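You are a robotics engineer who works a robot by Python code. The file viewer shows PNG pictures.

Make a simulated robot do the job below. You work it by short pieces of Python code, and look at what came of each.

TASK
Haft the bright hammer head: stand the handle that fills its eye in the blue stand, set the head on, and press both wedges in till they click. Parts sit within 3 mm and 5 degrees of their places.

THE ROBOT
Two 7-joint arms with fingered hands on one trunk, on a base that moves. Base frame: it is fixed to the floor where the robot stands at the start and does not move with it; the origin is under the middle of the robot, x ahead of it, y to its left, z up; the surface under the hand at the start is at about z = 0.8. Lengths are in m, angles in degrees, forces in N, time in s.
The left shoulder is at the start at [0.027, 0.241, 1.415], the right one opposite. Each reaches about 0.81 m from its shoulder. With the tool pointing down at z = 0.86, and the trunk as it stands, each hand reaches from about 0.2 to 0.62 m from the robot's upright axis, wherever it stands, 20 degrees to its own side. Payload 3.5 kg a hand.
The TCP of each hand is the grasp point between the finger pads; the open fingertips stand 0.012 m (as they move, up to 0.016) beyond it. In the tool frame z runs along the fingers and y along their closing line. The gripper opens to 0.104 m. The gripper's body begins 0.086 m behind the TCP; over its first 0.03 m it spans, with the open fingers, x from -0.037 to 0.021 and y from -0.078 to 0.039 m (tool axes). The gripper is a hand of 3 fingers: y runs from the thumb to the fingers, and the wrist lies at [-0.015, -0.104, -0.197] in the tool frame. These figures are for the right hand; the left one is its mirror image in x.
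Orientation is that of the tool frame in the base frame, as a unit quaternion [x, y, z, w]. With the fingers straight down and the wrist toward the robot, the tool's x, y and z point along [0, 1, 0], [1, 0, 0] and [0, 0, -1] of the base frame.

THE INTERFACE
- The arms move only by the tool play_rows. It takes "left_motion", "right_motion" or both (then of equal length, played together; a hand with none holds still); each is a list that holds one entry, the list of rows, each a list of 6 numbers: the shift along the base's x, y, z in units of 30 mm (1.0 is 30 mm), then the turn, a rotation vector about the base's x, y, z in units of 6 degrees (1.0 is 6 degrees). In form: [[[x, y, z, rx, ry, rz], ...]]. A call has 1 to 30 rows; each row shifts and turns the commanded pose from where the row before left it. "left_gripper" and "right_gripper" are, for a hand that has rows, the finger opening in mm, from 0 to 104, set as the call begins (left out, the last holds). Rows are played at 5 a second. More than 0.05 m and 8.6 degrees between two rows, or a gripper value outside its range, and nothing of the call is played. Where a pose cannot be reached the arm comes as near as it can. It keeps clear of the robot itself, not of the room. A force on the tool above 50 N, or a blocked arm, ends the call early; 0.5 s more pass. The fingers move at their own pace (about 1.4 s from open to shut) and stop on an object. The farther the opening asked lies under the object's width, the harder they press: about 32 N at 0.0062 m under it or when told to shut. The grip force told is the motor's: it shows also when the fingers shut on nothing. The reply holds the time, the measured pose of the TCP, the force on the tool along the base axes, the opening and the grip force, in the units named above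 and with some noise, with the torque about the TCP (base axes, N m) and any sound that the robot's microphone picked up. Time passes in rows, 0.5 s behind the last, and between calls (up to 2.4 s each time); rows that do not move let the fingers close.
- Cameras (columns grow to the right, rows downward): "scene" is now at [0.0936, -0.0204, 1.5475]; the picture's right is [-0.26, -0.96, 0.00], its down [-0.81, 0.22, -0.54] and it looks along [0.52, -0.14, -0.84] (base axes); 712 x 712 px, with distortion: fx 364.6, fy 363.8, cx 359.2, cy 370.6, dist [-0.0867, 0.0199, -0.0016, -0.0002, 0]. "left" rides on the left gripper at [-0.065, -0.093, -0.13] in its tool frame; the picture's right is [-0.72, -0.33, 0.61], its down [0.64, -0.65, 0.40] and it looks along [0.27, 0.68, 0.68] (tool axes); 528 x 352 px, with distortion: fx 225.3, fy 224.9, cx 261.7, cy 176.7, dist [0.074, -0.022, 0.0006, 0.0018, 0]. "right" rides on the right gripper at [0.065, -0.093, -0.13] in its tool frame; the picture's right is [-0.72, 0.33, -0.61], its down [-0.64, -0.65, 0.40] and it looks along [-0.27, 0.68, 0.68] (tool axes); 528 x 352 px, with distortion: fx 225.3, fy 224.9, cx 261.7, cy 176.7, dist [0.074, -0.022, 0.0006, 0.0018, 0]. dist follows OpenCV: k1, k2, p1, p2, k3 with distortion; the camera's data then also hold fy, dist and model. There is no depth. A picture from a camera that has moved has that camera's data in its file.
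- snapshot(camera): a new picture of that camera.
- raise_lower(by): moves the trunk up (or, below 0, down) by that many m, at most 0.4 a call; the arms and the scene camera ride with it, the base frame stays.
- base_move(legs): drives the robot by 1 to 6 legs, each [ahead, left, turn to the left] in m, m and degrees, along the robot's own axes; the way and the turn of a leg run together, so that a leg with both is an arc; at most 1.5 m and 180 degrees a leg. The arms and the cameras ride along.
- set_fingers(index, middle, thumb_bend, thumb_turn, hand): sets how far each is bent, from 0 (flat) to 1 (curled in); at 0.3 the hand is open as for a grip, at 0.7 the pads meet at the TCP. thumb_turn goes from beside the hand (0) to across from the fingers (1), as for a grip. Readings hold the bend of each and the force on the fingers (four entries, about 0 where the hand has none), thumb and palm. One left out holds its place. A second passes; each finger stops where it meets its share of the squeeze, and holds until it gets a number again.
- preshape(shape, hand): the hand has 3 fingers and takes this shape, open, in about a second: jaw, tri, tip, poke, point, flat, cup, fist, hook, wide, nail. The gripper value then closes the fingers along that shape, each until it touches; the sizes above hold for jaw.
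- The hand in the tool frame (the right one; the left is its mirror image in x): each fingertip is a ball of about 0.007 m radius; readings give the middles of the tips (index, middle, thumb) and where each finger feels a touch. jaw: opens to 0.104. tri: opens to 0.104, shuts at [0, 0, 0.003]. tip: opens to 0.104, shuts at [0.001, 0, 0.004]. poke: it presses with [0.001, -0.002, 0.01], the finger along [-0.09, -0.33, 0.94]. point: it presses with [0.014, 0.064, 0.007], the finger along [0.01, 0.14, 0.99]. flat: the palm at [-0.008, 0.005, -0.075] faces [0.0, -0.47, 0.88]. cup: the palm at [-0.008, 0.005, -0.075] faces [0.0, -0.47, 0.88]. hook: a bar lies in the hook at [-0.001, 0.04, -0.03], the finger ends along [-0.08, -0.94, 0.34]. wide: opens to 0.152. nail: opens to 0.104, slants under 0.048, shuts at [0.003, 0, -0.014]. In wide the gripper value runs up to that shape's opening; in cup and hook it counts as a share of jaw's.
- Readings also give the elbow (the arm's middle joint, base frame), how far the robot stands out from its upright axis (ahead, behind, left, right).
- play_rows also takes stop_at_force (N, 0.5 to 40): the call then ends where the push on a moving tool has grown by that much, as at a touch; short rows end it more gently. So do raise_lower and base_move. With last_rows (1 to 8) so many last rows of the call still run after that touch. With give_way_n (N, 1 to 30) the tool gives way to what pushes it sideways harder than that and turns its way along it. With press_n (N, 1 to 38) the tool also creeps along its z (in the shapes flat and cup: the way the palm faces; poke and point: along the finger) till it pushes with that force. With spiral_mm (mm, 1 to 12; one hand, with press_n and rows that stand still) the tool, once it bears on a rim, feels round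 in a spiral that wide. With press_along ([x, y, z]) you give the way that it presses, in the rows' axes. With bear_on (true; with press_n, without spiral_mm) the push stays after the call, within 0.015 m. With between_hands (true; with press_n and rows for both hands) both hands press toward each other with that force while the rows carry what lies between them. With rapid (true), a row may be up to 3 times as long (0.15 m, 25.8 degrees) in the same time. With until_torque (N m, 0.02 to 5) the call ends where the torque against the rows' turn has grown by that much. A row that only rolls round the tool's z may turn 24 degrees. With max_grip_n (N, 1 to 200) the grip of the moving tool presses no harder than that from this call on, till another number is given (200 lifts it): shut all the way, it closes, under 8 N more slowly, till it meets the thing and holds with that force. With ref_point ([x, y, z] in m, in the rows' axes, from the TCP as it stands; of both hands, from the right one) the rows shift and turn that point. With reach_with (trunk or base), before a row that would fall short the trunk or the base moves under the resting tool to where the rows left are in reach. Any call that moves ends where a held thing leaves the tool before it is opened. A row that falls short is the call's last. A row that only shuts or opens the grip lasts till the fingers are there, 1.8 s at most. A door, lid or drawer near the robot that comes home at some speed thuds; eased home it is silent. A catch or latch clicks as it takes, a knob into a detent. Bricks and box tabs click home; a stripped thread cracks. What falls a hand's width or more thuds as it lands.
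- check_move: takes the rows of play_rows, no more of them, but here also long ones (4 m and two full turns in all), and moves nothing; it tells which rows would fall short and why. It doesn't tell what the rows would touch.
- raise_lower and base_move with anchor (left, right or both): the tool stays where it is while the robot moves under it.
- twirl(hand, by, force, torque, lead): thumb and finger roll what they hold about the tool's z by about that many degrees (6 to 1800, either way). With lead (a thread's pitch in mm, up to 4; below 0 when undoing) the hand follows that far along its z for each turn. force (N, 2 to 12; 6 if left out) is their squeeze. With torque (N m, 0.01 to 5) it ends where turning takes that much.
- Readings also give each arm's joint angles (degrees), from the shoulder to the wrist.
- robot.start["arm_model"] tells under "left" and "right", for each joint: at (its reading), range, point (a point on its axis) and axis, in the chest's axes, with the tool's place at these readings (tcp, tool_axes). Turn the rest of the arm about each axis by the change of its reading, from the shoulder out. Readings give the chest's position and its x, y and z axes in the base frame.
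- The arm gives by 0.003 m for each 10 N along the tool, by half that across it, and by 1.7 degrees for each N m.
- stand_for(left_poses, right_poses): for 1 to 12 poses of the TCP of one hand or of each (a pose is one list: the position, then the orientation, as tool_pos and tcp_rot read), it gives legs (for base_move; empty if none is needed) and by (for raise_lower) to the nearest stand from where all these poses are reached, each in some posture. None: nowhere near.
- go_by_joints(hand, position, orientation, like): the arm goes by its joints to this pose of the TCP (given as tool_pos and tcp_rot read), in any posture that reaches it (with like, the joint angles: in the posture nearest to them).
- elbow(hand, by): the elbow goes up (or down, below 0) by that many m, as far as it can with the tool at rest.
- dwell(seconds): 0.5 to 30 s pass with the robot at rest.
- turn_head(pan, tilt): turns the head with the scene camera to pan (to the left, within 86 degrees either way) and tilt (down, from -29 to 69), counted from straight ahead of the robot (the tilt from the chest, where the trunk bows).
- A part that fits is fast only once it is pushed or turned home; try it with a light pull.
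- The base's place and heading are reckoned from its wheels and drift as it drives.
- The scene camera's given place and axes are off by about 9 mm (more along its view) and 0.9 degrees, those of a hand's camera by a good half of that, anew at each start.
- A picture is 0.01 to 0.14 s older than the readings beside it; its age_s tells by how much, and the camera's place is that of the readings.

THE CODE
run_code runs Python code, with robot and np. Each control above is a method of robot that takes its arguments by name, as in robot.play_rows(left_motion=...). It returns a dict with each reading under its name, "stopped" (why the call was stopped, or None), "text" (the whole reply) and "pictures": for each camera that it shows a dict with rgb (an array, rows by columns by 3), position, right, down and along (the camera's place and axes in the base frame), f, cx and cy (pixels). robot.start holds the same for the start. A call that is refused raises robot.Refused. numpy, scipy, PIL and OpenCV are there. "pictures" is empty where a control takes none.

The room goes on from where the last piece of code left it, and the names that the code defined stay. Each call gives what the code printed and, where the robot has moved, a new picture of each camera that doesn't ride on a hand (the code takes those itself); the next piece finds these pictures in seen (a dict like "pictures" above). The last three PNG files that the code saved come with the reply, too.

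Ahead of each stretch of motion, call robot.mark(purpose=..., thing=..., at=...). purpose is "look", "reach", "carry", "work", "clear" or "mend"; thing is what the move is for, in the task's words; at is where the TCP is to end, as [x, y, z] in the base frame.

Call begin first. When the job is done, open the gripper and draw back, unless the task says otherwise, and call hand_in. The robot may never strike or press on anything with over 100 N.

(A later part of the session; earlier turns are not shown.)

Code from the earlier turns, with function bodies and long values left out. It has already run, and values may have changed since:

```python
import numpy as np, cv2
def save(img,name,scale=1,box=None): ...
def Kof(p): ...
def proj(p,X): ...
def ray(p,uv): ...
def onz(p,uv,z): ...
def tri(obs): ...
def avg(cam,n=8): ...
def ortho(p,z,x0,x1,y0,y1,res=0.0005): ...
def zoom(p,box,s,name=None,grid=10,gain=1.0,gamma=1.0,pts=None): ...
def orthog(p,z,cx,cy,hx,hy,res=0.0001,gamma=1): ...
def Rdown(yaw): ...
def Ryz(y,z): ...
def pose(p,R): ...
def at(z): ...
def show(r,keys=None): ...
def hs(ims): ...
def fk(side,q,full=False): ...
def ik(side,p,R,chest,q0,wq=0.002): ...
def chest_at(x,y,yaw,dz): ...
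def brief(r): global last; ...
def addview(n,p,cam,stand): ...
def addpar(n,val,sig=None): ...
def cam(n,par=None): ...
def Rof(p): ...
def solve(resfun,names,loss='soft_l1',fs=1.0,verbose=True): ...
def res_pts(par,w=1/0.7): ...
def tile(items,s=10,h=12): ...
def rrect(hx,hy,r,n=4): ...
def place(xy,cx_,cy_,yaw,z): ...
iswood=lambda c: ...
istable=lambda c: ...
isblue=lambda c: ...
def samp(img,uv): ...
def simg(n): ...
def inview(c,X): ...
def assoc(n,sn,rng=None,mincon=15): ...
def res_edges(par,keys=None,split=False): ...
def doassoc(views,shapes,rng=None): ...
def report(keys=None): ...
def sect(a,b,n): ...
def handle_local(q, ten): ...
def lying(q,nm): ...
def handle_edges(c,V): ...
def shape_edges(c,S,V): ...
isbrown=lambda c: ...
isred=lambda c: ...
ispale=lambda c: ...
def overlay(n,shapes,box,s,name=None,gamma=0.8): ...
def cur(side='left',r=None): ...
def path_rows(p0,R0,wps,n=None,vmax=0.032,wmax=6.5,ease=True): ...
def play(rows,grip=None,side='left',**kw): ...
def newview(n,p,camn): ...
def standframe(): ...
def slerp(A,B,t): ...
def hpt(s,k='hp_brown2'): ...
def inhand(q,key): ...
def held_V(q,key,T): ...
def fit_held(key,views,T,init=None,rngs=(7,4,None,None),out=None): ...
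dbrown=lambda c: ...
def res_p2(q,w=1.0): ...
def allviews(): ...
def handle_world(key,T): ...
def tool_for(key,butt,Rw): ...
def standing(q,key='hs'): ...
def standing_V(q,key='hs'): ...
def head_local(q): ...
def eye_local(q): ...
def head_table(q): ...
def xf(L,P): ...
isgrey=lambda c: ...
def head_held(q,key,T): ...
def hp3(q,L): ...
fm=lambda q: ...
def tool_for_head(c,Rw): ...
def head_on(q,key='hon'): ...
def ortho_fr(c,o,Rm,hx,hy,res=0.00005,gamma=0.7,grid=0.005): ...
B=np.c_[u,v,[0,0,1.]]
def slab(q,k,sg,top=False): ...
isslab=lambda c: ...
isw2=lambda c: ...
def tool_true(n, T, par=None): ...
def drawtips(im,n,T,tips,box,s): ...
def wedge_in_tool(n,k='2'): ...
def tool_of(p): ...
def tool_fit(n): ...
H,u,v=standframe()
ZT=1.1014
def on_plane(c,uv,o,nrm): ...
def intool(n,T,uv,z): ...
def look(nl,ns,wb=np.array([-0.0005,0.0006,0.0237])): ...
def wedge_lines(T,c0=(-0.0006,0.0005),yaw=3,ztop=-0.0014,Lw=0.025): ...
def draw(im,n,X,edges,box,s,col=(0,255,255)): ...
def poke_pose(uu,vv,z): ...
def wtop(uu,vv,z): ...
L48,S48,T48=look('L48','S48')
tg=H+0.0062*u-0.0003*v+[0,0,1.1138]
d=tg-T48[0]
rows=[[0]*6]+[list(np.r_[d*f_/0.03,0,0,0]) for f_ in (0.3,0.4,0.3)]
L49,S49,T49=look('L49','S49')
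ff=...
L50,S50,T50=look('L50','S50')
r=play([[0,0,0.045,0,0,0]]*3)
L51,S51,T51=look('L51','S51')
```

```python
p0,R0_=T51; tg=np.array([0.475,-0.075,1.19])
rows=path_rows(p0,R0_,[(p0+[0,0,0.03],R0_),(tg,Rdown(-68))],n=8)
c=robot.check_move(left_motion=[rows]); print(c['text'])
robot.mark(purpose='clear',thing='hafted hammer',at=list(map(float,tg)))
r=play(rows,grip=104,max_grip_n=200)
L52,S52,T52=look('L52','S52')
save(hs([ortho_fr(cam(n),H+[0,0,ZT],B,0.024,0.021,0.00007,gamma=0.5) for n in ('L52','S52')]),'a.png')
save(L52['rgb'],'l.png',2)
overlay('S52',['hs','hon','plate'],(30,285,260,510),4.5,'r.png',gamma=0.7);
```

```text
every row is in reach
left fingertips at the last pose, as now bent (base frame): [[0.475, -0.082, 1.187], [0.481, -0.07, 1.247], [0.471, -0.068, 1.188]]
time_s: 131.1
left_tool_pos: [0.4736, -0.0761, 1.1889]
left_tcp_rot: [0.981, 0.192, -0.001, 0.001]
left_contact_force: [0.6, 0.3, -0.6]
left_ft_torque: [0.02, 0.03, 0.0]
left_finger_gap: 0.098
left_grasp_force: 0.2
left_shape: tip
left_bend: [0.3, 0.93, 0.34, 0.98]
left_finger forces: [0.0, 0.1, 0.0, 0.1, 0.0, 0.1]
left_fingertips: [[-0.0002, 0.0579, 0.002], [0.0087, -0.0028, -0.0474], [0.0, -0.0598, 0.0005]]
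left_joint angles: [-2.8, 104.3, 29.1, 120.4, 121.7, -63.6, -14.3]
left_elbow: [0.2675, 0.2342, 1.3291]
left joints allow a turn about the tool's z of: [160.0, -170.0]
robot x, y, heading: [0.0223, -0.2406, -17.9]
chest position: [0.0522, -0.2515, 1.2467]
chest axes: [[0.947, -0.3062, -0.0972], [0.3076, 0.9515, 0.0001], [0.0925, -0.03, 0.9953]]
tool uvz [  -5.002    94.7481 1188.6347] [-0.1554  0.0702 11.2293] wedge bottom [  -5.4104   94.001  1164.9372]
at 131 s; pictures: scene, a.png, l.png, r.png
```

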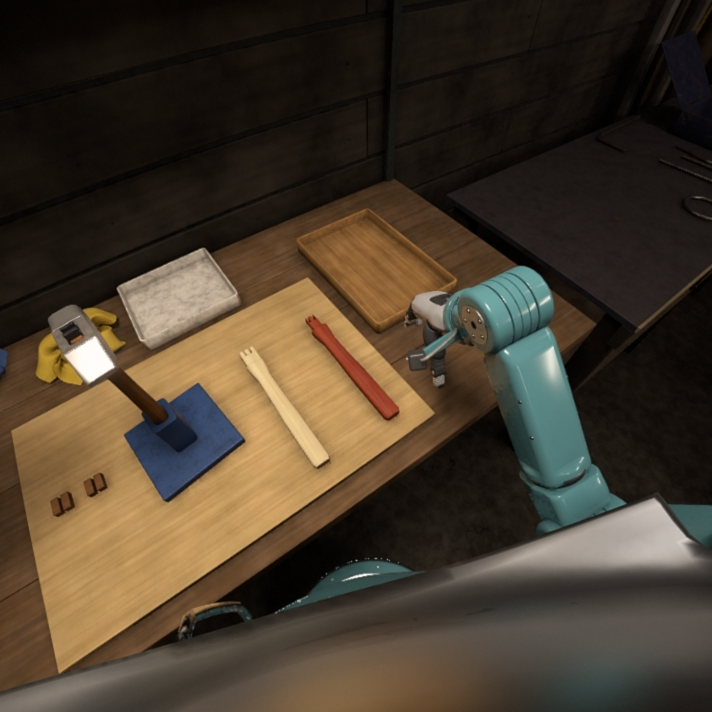

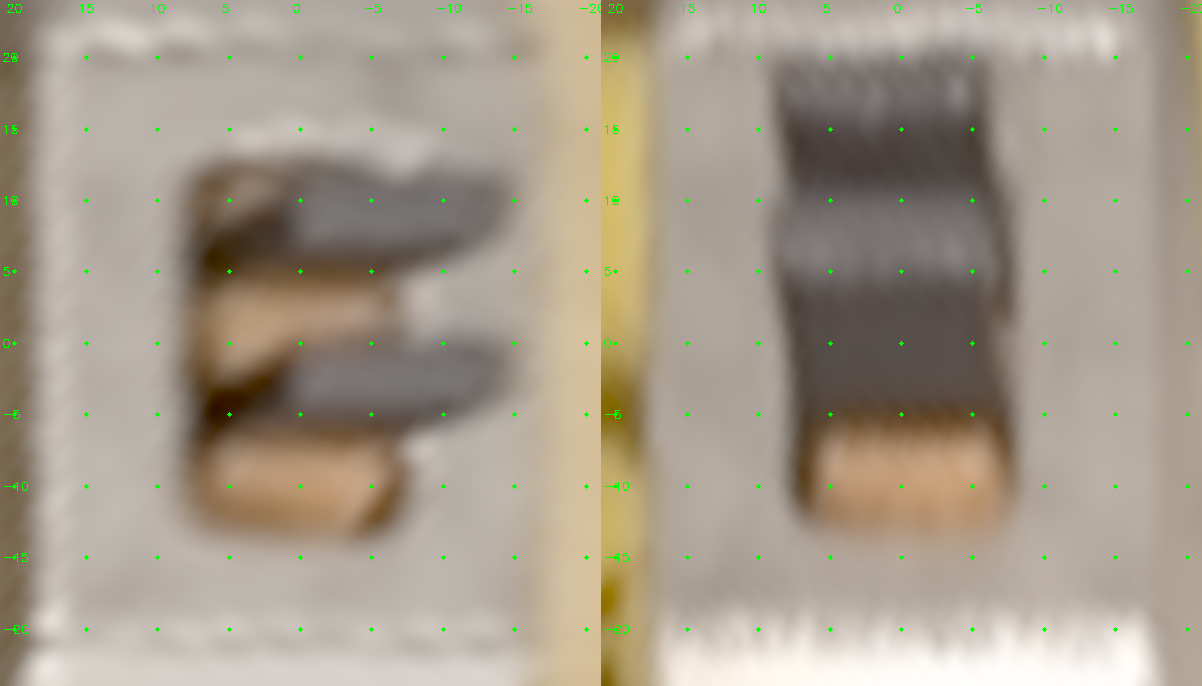

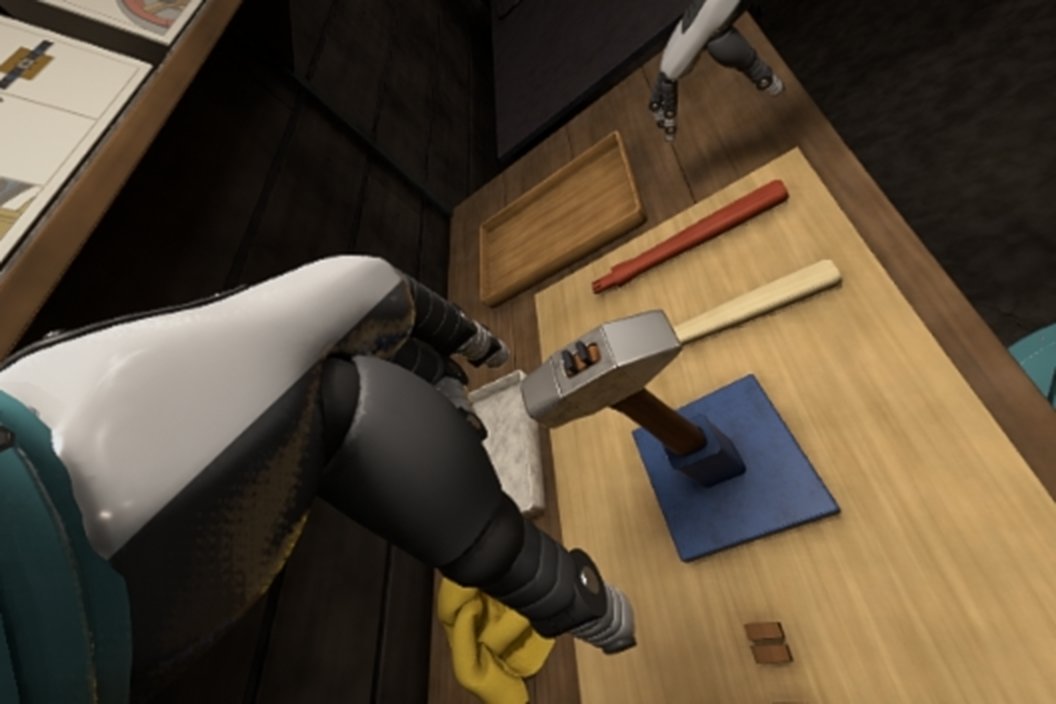

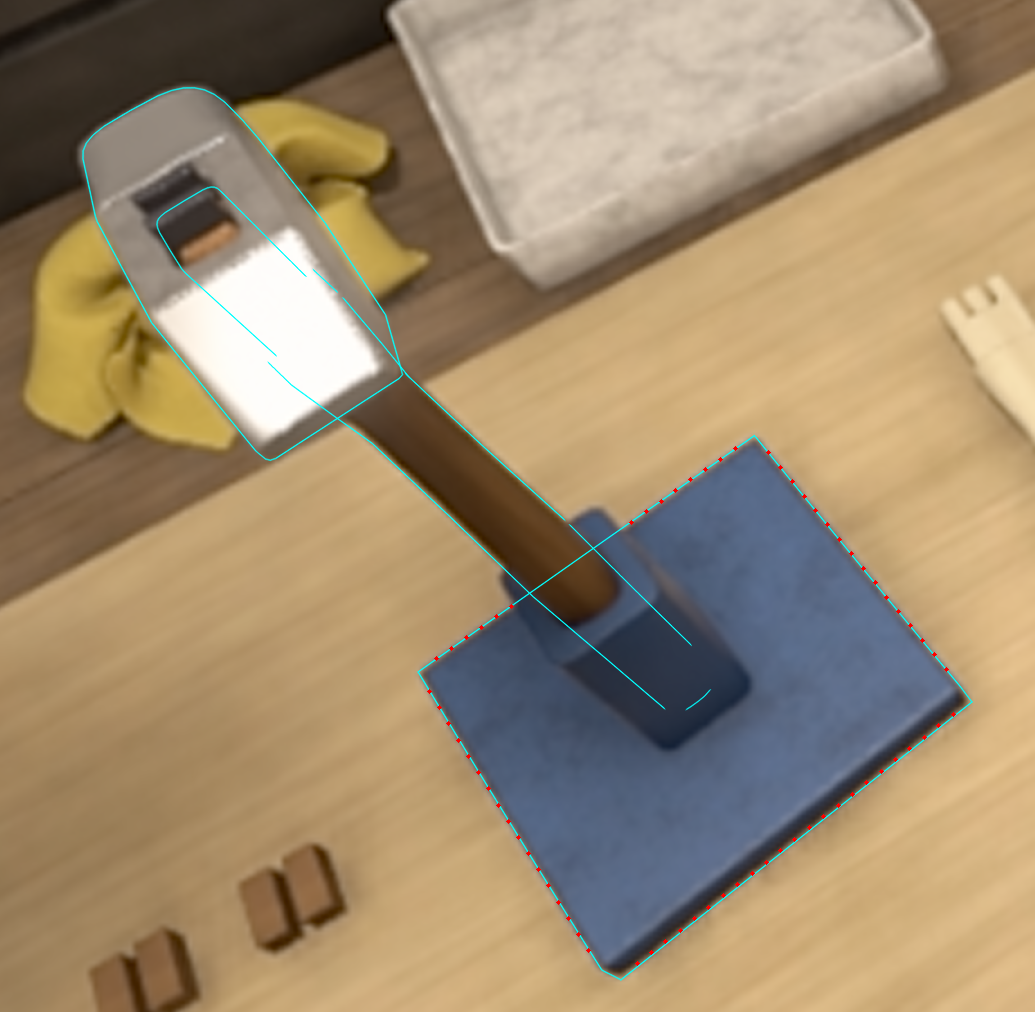

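Request:
hand_in()

```text
Handed in.
```

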